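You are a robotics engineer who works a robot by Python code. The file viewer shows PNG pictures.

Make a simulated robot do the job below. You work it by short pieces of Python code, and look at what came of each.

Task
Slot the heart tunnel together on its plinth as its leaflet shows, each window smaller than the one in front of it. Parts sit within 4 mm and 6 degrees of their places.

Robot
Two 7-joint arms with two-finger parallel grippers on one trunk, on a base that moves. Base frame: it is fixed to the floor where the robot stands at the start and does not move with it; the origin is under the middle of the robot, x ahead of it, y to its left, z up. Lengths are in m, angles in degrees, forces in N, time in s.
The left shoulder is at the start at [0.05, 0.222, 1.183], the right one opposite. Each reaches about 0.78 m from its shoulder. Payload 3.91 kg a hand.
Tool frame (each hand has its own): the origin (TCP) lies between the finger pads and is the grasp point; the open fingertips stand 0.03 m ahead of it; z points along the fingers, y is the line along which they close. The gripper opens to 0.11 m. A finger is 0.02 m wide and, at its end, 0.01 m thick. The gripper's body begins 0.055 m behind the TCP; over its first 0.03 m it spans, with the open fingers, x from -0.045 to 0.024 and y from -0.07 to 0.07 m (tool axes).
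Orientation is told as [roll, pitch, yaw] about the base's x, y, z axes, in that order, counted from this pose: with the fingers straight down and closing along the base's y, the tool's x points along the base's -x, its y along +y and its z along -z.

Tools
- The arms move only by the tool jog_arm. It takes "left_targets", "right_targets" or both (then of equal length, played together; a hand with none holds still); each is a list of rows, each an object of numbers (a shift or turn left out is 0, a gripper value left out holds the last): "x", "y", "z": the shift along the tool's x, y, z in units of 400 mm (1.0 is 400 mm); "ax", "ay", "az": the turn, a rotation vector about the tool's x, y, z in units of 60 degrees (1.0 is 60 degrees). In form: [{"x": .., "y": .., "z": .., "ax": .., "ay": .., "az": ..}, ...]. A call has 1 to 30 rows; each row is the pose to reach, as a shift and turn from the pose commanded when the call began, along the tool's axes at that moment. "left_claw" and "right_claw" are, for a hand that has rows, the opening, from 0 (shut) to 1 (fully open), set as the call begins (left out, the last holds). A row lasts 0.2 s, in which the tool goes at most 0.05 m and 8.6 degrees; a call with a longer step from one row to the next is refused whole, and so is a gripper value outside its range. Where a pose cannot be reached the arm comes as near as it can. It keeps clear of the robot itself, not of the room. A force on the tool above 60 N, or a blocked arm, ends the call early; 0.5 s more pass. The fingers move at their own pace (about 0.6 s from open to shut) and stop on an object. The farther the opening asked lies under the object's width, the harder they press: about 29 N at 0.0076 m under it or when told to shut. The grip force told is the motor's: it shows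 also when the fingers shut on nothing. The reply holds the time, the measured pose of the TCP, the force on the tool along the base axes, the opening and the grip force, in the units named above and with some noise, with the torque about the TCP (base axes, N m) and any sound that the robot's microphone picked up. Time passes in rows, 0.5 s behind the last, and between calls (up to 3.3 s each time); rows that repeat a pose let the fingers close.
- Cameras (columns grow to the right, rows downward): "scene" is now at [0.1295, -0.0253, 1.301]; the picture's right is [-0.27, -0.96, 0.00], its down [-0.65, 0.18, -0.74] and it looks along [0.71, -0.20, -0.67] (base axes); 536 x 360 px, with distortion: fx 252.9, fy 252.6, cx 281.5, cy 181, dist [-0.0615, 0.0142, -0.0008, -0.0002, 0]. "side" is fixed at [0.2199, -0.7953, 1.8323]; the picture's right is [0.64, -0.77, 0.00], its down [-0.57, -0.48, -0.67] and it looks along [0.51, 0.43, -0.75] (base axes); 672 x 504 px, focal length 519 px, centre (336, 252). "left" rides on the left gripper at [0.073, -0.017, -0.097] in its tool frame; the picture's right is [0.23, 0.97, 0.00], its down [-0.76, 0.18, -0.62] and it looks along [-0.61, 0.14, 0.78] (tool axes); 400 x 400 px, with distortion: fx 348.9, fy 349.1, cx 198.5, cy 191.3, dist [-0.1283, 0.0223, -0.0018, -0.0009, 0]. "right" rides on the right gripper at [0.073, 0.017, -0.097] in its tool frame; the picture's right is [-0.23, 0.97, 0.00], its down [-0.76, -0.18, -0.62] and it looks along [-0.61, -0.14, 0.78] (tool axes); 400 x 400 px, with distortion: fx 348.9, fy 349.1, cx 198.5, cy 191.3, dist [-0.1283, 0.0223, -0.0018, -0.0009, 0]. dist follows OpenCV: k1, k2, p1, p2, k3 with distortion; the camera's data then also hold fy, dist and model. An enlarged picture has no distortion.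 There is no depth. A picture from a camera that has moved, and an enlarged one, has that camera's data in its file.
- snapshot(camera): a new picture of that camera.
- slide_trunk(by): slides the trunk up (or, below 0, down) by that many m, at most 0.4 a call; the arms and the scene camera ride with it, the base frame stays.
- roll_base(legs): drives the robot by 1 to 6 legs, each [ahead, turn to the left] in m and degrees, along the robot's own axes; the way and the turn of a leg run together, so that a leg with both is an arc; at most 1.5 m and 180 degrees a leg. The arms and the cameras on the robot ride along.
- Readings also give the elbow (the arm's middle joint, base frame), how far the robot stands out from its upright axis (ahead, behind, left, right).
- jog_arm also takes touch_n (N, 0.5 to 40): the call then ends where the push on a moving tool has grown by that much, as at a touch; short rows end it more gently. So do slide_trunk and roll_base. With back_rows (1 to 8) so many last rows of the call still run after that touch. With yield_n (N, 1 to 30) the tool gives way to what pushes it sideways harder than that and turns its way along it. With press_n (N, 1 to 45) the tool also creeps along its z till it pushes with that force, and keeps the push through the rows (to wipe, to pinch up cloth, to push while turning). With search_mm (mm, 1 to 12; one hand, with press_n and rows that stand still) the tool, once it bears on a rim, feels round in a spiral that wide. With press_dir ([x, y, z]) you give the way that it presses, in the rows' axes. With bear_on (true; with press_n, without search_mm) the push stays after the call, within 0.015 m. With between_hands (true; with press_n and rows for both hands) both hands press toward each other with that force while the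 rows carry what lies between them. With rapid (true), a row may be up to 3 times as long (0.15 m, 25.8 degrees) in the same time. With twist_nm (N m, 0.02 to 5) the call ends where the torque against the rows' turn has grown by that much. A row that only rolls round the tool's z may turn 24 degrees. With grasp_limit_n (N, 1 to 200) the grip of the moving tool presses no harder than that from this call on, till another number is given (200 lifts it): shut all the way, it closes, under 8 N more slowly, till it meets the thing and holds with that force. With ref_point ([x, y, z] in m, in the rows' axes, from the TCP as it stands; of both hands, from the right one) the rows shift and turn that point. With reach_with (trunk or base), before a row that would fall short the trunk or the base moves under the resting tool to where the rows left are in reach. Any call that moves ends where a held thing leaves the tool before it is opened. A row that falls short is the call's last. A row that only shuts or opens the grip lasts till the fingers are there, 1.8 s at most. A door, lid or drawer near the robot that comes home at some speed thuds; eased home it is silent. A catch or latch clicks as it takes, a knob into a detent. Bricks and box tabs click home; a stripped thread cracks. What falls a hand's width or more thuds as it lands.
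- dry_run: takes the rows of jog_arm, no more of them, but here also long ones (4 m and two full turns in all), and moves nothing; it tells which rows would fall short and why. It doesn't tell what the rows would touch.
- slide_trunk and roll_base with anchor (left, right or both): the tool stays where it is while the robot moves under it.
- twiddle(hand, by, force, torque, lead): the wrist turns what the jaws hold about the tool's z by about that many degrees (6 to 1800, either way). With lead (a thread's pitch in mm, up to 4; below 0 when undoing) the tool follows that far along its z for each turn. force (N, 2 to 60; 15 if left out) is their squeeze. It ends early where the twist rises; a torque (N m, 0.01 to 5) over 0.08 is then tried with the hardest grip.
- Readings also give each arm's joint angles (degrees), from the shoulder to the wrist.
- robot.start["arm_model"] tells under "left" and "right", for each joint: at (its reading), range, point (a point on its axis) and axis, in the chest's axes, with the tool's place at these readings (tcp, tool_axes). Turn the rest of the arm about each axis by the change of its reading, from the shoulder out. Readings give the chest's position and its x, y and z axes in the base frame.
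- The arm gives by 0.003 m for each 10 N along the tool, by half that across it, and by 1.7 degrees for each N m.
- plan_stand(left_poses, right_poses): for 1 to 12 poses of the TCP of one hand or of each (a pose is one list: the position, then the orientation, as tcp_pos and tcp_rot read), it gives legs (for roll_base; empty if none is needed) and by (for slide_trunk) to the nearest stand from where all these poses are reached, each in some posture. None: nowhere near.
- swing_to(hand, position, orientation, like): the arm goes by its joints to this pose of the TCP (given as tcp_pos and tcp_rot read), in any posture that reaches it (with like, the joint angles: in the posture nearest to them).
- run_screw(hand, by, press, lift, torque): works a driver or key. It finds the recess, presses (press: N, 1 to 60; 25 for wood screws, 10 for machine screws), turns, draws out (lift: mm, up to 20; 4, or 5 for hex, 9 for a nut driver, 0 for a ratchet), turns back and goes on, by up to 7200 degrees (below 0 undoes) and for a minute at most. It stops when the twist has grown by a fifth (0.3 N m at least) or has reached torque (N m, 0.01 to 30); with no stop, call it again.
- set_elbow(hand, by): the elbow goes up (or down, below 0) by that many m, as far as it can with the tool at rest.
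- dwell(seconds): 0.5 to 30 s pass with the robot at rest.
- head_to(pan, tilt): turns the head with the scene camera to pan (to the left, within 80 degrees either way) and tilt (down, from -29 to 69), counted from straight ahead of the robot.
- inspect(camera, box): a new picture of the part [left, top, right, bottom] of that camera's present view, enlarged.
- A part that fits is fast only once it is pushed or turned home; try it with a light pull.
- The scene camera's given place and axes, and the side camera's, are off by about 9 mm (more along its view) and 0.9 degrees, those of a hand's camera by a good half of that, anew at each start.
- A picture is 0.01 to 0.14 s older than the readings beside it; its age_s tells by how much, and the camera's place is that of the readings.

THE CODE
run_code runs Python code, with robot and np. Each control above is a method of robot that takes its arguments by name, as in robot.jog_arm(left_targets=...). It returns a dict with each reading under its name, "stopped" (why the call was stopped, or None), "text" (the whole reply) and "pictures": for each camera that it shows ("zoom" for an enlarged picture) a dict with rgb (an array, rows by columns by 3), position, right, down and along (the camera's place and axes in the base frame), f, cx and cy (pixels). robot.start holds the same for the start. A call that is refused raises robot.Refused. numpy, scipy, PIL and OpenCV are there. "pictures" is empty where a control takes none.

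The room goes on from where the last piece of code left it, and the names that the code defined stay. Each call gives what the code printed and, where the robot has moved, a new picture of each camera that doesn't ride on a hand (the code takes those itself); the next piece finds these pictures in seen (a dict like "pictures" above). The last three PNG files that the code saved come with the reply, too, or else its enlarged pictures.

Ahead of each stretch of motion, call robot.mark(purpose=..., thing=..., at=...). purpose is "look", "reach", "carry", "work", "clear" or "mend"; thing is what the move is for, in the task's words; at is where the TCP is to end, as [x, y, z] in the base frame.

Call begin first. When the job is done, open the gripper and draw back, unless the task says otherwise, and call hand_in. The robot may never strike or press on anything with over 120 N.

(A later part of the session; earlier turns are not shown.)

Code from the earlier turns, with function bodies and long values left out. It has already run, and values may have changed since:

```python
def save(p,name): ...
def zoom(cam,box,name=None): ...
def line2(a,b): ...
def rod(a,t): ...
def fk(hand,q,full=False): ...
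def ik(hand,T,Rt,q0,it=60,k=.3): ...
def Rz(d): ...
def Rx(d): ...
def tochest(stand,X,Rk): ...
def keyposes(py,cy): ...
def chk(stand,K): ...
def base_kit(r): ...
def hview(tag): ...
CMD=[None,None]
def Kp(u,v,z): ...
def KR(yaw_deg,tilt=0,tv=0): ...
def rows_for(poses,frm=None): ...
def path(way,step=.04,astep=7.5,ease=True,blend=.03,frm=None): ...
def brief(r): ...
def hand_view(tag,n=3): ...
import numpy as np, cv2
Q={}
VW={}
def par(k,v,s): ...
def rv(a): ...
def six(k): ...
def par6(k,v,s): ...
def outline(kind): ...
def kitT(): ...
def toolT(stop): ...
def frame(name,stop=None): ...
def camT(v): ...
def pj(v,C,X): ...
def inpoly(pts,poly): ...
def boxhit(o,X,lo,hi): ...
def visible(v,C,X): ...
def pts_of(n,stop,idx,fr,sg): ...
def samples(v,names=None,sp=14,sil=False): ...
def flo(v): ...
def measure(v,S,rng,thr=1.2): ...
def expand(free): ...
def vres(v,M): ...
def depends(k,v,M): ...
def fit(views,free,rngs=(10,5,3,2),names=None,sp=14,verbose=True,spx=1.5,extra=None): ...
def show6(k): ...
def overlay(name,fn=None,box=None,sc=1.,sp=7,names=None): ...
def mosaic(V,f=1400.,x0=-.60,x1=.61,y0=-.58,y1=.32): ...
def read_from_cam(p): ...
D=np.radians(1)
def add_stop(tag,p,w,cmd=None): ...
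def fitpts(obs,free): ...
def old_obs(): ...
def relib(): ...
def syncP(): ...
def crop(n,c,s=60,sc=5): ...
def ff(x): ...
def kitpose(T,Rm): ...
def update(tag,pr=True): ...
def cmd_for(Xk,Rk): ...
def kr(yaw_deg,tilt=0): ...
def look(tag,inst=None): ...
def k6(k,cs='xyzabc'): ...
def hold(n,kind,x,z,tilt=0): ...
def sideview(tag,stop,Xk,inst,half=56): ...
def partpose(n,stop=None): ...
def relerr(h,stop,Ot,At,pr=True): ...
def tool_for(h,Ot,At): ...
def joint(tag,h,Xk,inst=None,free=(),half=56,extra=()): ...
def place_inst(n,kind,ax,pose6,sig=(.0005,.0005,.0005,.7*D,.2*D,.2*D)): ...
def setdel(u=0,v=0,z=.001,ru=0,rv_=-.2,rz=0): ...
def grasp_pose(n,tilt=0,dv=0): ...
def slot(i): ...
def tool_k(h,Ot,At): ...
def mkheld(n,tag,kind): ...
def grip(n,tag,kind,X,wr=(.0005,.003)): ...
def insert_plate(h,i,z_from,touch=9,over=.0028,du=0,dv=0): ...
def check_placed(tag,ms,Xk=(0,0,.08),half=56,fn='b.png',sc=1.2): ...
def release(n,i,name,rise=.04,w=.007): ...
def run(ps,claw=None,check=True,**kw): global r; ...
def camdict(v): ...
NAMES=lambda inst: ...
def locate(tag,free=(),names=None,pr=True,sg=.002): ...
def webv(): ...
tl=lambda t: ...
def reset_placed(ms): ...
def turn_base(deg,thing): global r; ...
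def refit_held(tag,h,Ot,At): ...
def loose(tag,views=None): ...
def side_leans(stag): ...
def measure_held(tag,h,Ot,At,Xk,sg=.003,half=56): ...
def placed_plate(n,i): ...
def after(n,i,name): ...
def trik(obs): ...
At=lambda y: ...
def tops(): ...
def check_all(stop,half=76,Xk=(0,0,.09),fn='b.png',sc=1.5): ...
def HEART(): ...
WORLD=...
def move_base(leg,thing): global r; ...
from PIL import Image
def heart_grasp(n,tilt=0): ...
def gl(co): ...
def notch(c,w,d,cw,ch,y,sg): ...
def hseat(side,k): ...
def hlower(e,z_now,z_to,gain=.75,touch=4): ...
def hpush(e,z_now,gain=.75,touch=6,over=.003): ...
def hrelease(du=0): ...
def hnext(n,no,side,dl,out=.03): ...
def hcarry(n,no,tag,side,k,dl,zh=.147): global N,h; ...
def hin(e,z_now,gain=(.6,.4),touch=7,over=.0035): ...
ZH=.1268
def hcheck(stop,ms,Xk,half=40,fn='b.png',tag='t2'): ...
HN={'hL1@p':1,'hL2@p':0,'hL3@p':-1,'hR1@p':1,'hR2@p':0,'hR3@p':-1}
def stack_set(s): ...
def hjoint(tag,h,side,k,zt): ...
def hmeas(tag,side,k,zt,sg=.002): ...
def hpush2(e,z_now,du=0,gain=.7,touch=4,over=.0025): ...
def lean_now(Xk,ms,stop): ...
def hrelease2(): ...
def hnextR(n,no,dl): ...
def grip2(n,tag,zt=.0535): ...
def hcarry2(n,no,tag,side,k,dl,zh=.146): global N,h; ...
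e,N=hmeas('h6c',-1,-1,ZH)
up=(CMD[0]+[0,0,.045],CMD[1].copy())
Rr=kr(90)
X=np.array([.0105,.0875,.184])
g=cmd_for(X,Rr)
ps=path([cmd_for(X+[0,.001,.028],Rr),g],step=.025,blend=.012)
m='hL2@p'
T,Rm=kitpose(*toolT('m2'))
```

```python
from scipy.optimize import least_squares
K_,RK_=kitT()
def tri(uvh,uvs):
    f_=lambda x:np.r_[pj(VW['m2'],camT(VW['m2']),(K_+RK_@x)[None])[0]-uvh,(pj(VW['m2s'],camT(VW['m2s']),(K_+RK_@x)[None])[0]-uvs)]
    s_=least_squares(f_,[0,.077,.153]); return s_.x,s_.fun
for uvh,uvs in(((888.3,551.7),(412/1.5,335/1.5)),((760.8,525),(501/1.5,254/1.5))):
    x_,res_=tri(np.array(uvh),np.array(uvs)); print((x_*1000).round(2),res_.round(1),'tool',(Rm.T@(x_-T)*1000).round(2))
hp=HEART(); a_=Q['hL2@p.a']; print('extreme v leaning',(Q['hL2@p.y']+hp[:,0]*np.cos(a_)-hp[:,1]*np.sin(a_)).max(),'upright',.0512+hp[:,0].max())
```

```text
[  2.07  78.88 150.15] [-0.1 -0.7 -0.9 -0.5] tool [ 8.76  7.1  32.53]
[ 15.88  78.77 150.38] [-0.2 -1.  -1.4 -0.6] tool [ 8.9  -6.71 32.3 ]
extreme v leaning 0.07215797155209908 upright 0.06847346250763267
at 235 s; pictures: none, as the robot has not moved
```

```python
Rk=kitT()[1]; Rr=CMD[1].copy()
run([(CMD[0]+Rk@np.array([du_,dv_,0]),Rr) for du_,dv_ in((.002,-.003),(.0023,-.0055),(.0023,-.0067),(.0023,-.0078),(.0023,-.0087))],touch_n=3)
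look('m3'); sideview('m3s','m3',(0,.06,.155),WORLD,24)
m='hL2@p'; keep=VW['m3']['inst']; VW['m3']['inst']=[n_ for n_ in keep if n_!=m]; locate('m3',sg=.002); VW['m3']['inst']=keep
Q[m+'.a']=-2*D; coarse(['m3','m3s'],k6(m,'yab'),[.0005,4*D,1.5*D],[m],Rg=80,N=3000)
fit(['m3','m3s'],[m],rngs=(4,3,2),names=[m],sp=6); show6(m)
overlay('m3','a.png',box=[300,50,1300,800],sc=1.2); overlay('m3s','b.png',sc=1.5)
```

```text
t=236.6 stop=None kit=[0.0118 0.0765 1.01  ] err(mm,uvz)=[-1.3  0.4  2.4] rot=[0.4  0.22 0.41] F=[0.1 0.4 0.5] M=[ 0.02 -0.03 -0.01] w=0.012 g=0.0 q=[75.7, 69.2, -71.8, 106.3, -93.3, 96.0, -23.3] chest=[0.1134, -0.2202, 1.1938]
   | left joints allow a turn about the tool's z of: [140.0, -190.0]
m3: n=1191 med=0.31
score 0.89
em3       [0.42 0.63 0.52] [ 0.02 -0.33 -0.32]  sd [0.06 0.17 0.1 ] [0.06 0.03 0.01]
m3 true tool (kit, mm) [ 11.17  78.24 183.69] [-0.06  0.08 90.12]  true-cmd [-1.92  2.11  1.88] [ 0.23 -0.13  0.01]
m3: n=202 med=0.20; m3s: n=128 med=0.44
hL2@p     [  0.19  51.35 127.31] [-0.29 -0.31  0.2 ]  sd [0.03 0.07 0.06] [0.15 0.05 0.07]
at 237 s; pictures: scene, side, a.png, b.png
```

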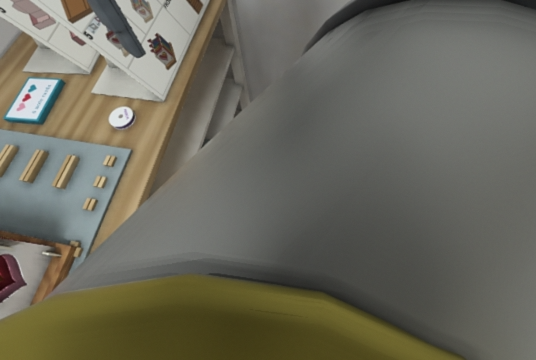

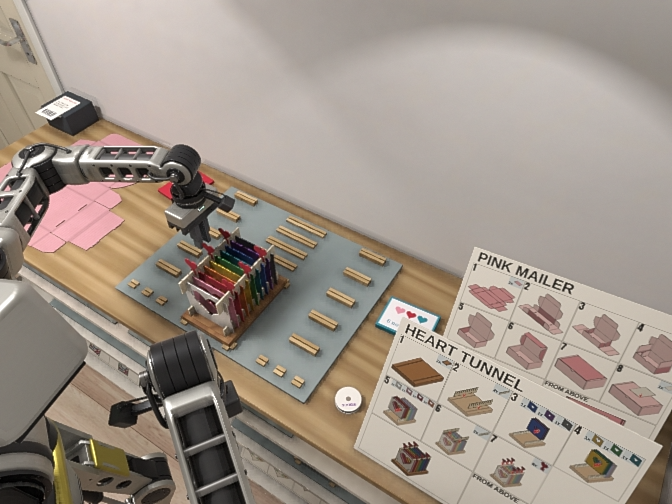

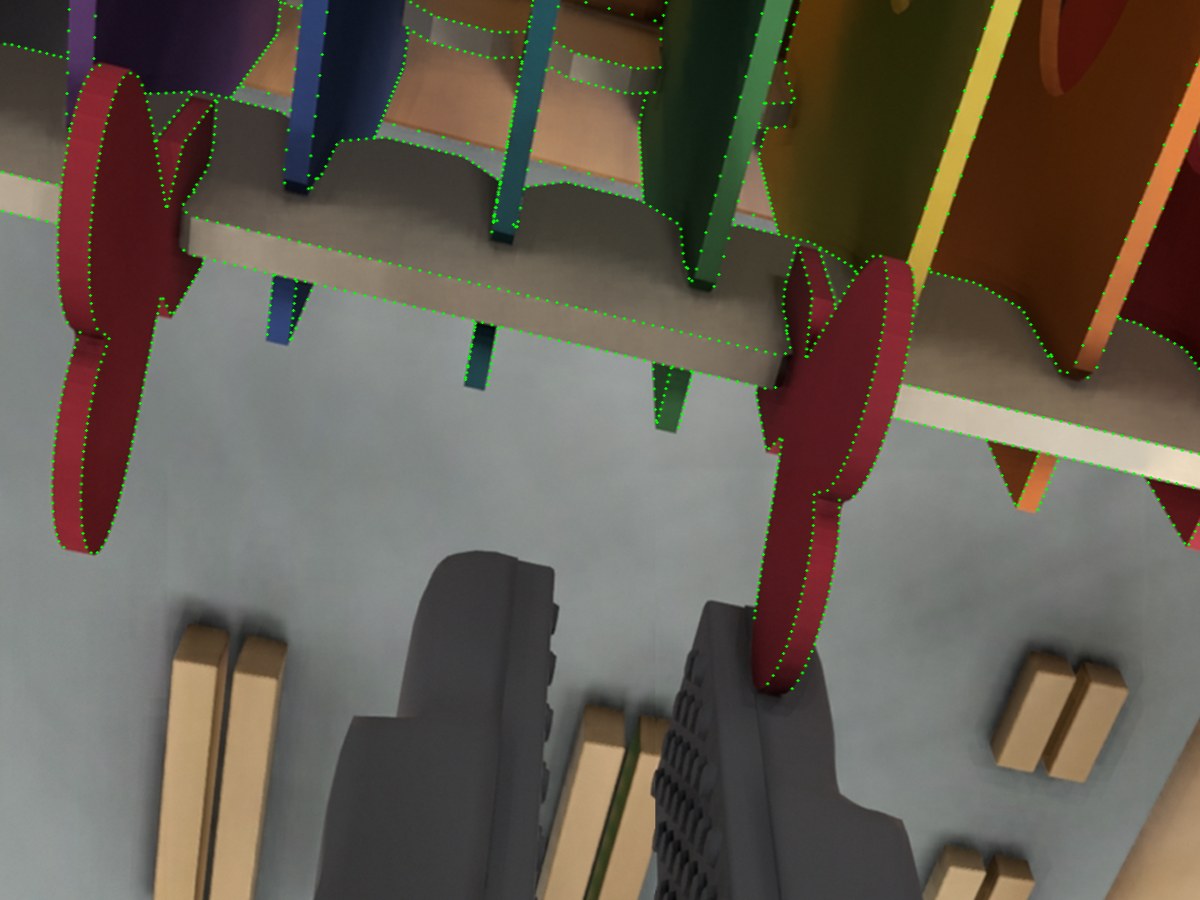

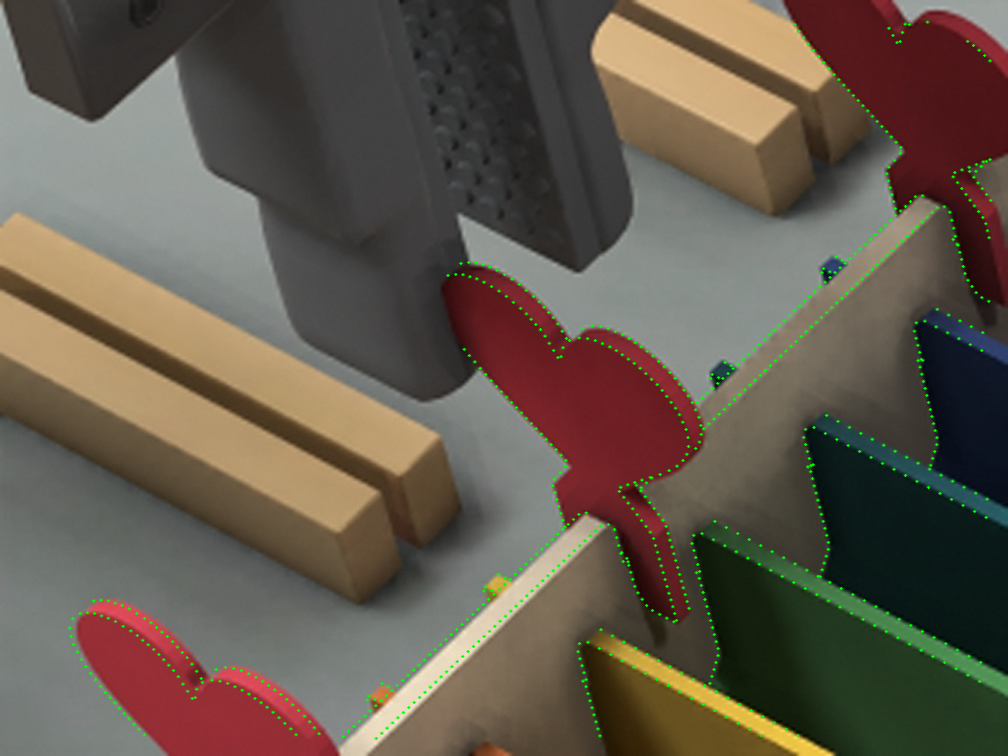

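```python
Rk=kitT()[1]; Rr=CMD[1].copy(); end=cmd_for([-.09,.22,.27],kr(90))
robot.mark(purpose='clear',thing='heart tunnel',at=[float(a) for a in end[0]])
run([(CMD[0]+Rk@np.array([0,.007,0]),Rr),(CMD[0]+Rk@np.array([-.003,.032,.012]),Rr)])
run(path([end],step=.04),claw=.11)
look('f0'); stack_set(0)
try:
    locate('f0',sg=.003,pr=False)
except Exception as ex: print('locate',ex)
check_all('f0',half=64,Xk=(0,0,.1),fn='a.png',sc=1.5)
hcheck('f0',list(HN),(0,0,.14),half=56)
z_=zoom('side',[160,205,310,355]); save(z_,'c.png')
```

```text
t=237.4 stop=None kit=[0.0085 0.1094 1.0199] err(mm,uvz)=[-1.6  1.3  0.3] rot=[0.31 0.12 0.41] F=[ 0.   0.1 -0.3] M=[0.02 0.01 0.02] w=0.012 g=0.0 q=[75.8, 75.3, -70.5, 108.8, -91.3, 96.6, -26.6] chest=[0.1135, -0.2204, 1.1938]
   | left joints allow a turn about the tool's z of: [140.0, -190.0]
t=238.9 stop=None kit=[-0.0938  0.2193  1.0954] err(mm,uvz)=[-5.8  1.4  1.4] rot=[ 0.13 -0.33  0.63] F=[ 0.   0.  -1.1] M=[ 0.04 -0.01  0.  ] w=0.1102 g=0.1 q=[79.1, 105.5, -59.0, 128.2, -74.6, 103.9, -34.0] chest=[0.1145, -0.2201, 1.1886]
   | left joints allow a turn about the tool's z of: [140.0, -210.0]
locate need at least one array to concatenate
st: n=1373 med=0.18
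tops [-0.2  0.   0.1  0.2 -0.   0.1  0.   0.1 -0.1 -0.1] -0.22
U1@p      [  0.02  51.19 105.28] [ 0.04 -0.14  0.3 ]  sd [0.45 0.58 0.78] [0.49 0.18 0.11]
U2@p      [  0.09 -51.83 105.21] [-0.12 -0.16  0.34]  sd [0.47 0.5  0.81] [0.32 0.18 0.1 ]
hL1@p     [ 54.24  51.5  126.84] [-0.71  0.23 -0.1 ]  sd [0.6  0.7  1.04] [1.63 0.95 0.74]
hL2@p     [  0.    51.16 126.94] [-0.2   0.07 -0.09]  sd [0.56 0.72 1.06] [1.74 0.85 0.7 ]
hL3@p     [-54.66  51.04 126.81] [-0.4  -0.04 -0.  ]  sd [0.52 0.76 1.12] [1.56 0.72 0.66]
hR1@p     [ 54.31 -51.42 126.96] [-1.06  0.29  0.17]  sd [0.64 0.67 1.12] [1.53 0.92 0.8 ]
hR2@p     [  0.19 -51.84 127.12] [-0.45  0.04  0.22]  sd [0.59 0.69 1.12] [1.51 0.8  0.78]
hR3@p     [-54.25 -52.09 126.91] [ 0.18 -0.1   0.  ]  sd [0.55 0.69 1.11] [1.5  0.69 0.72]
hL1@p     [ 54.25  51.52 126.87] [-0.65  0.24 -0.09]  sd [0.56 0.68 0.98] [1.17 0.68 0.63]
hL2@p     [  0.03  51.17 126.97] [-0.3   0.08 -0.07]  sd [0.53 0.7  1.  ] [1.25 0.63 0.61]
hL3@p     [-54.7   51.02 126.72] [-0.3   0.07  0.06]  sd [0.49 0.72 1.03] [1.28 0.59 0.57]
hR1@p     [ 54.27 -51.35 127.02] [-0.61  0.21  0.21]  sd [0.6  0.63 1.05] [1.05 0.75 0.65]
hR2@p     [  0.15 -51.94 126.96] [-0.37  0.17  0.28]  sd [0.56 0.65 1.08] [1.17 0.7  0.65]
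hR3@p     [-54.24 -52.18 126.82] [-0.05 -0.07 -0.06]  sd [0.52 0.66 1.09] [1.16 0.61 0.59]
at 239 s; pictures: scene, side, a.png, b.png, c.png
```

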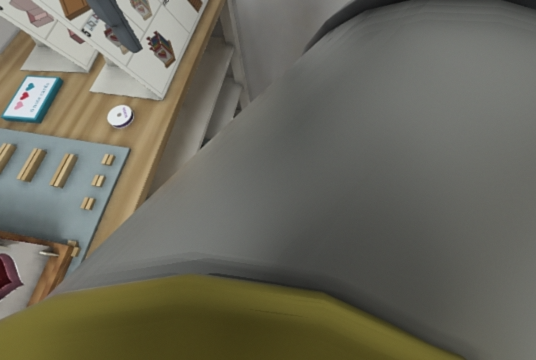

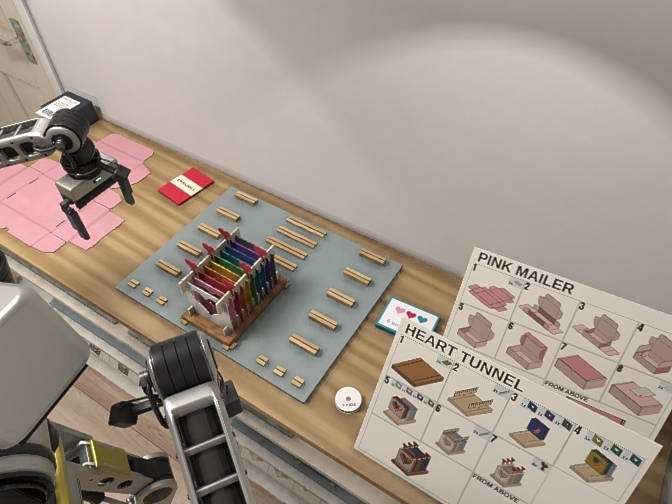

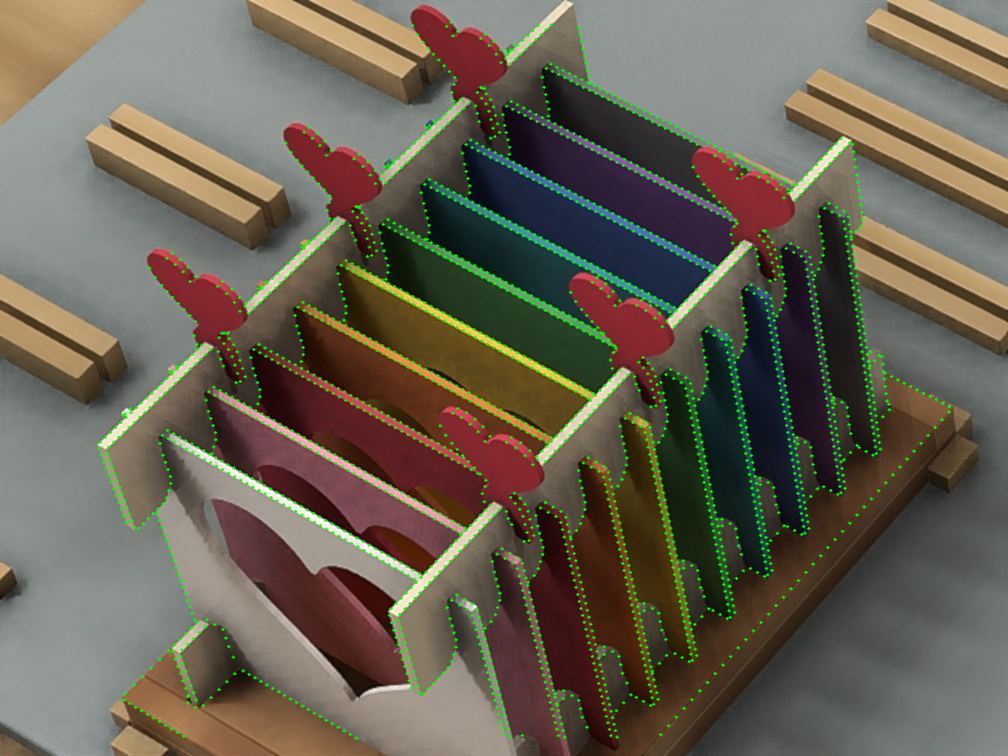

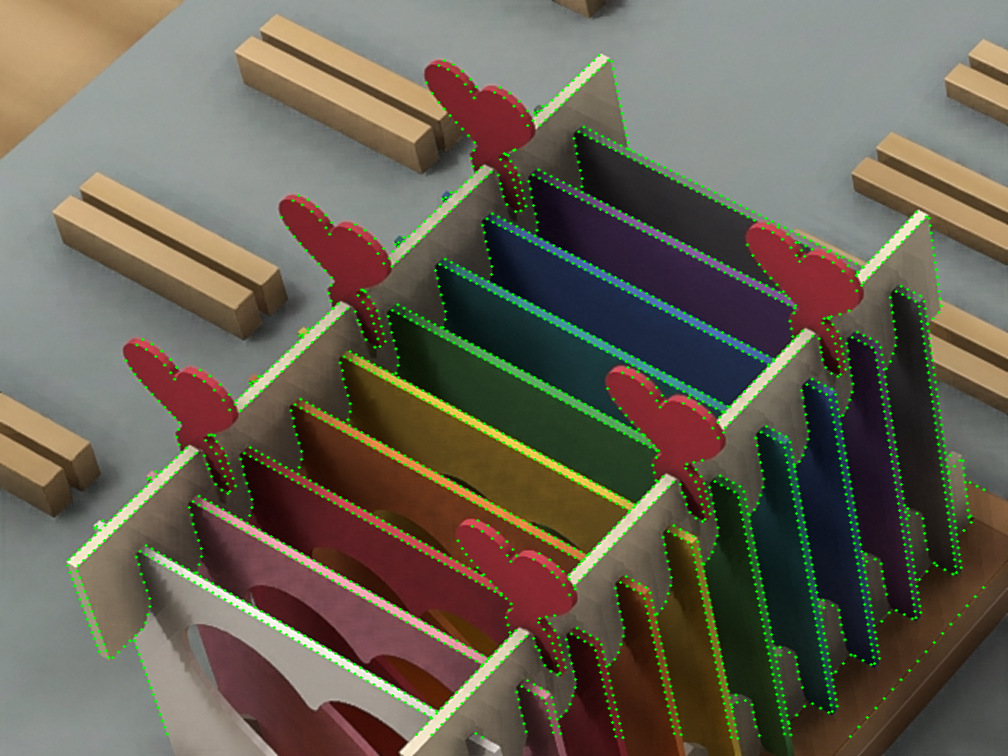

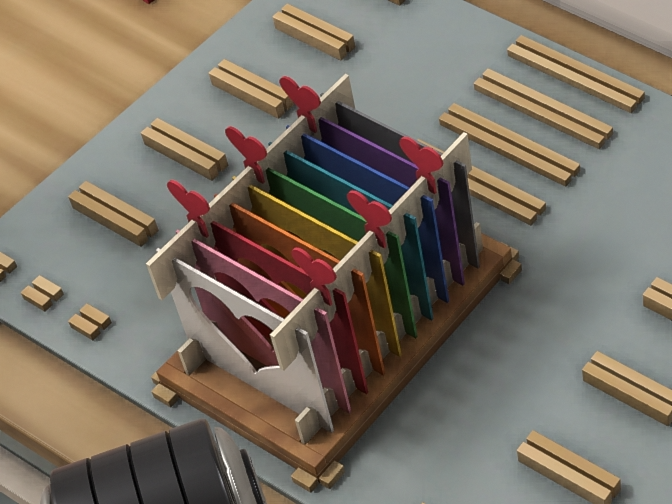

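```python
save(zoom('side',[375,405,555,504]),'a.png')
s0=np.asarray(robot.start['pictures']['side']['rgb']); s1=np.asarray(robot.snapshot(camera='side')['pictures']['side']['rgb'])
Image.fromarray(np.hstack([s0,s1]).astype(np.uint8)).save('b.png')
save(zoom('side',[380,425,445,490]),'c.png')
```

```text
at 239 s; pictures: a.png, b.png, c.png
```

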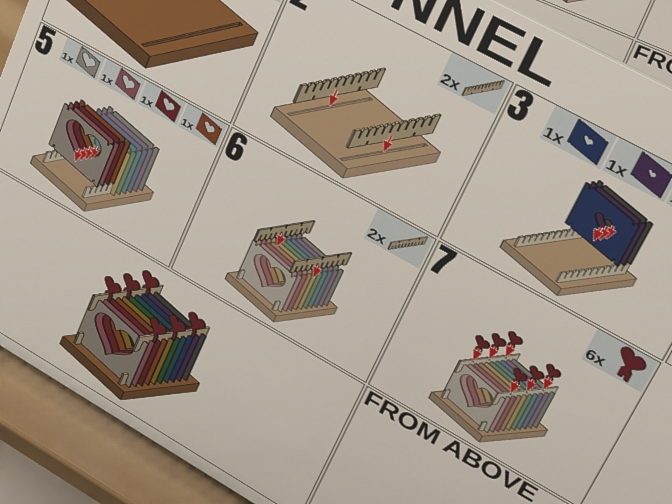

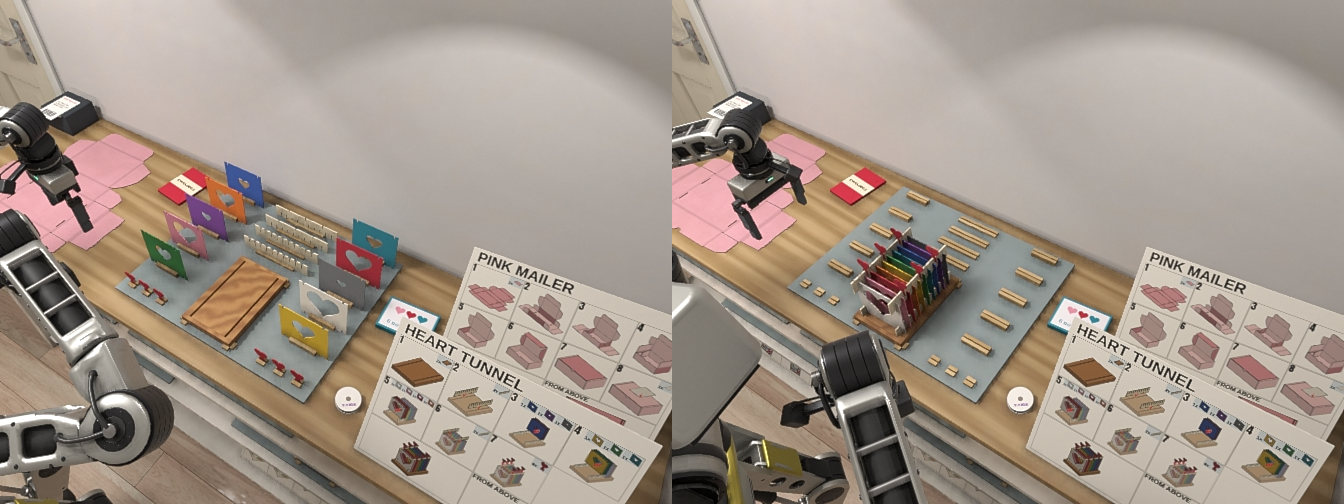

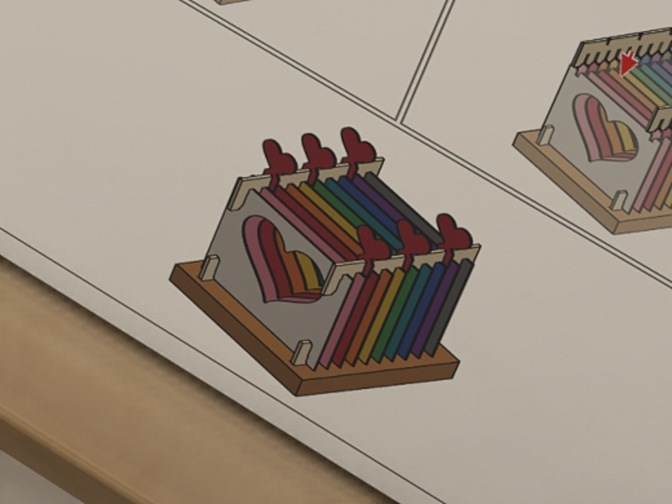

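Request:
hand_in()

```text
Handed in.
```

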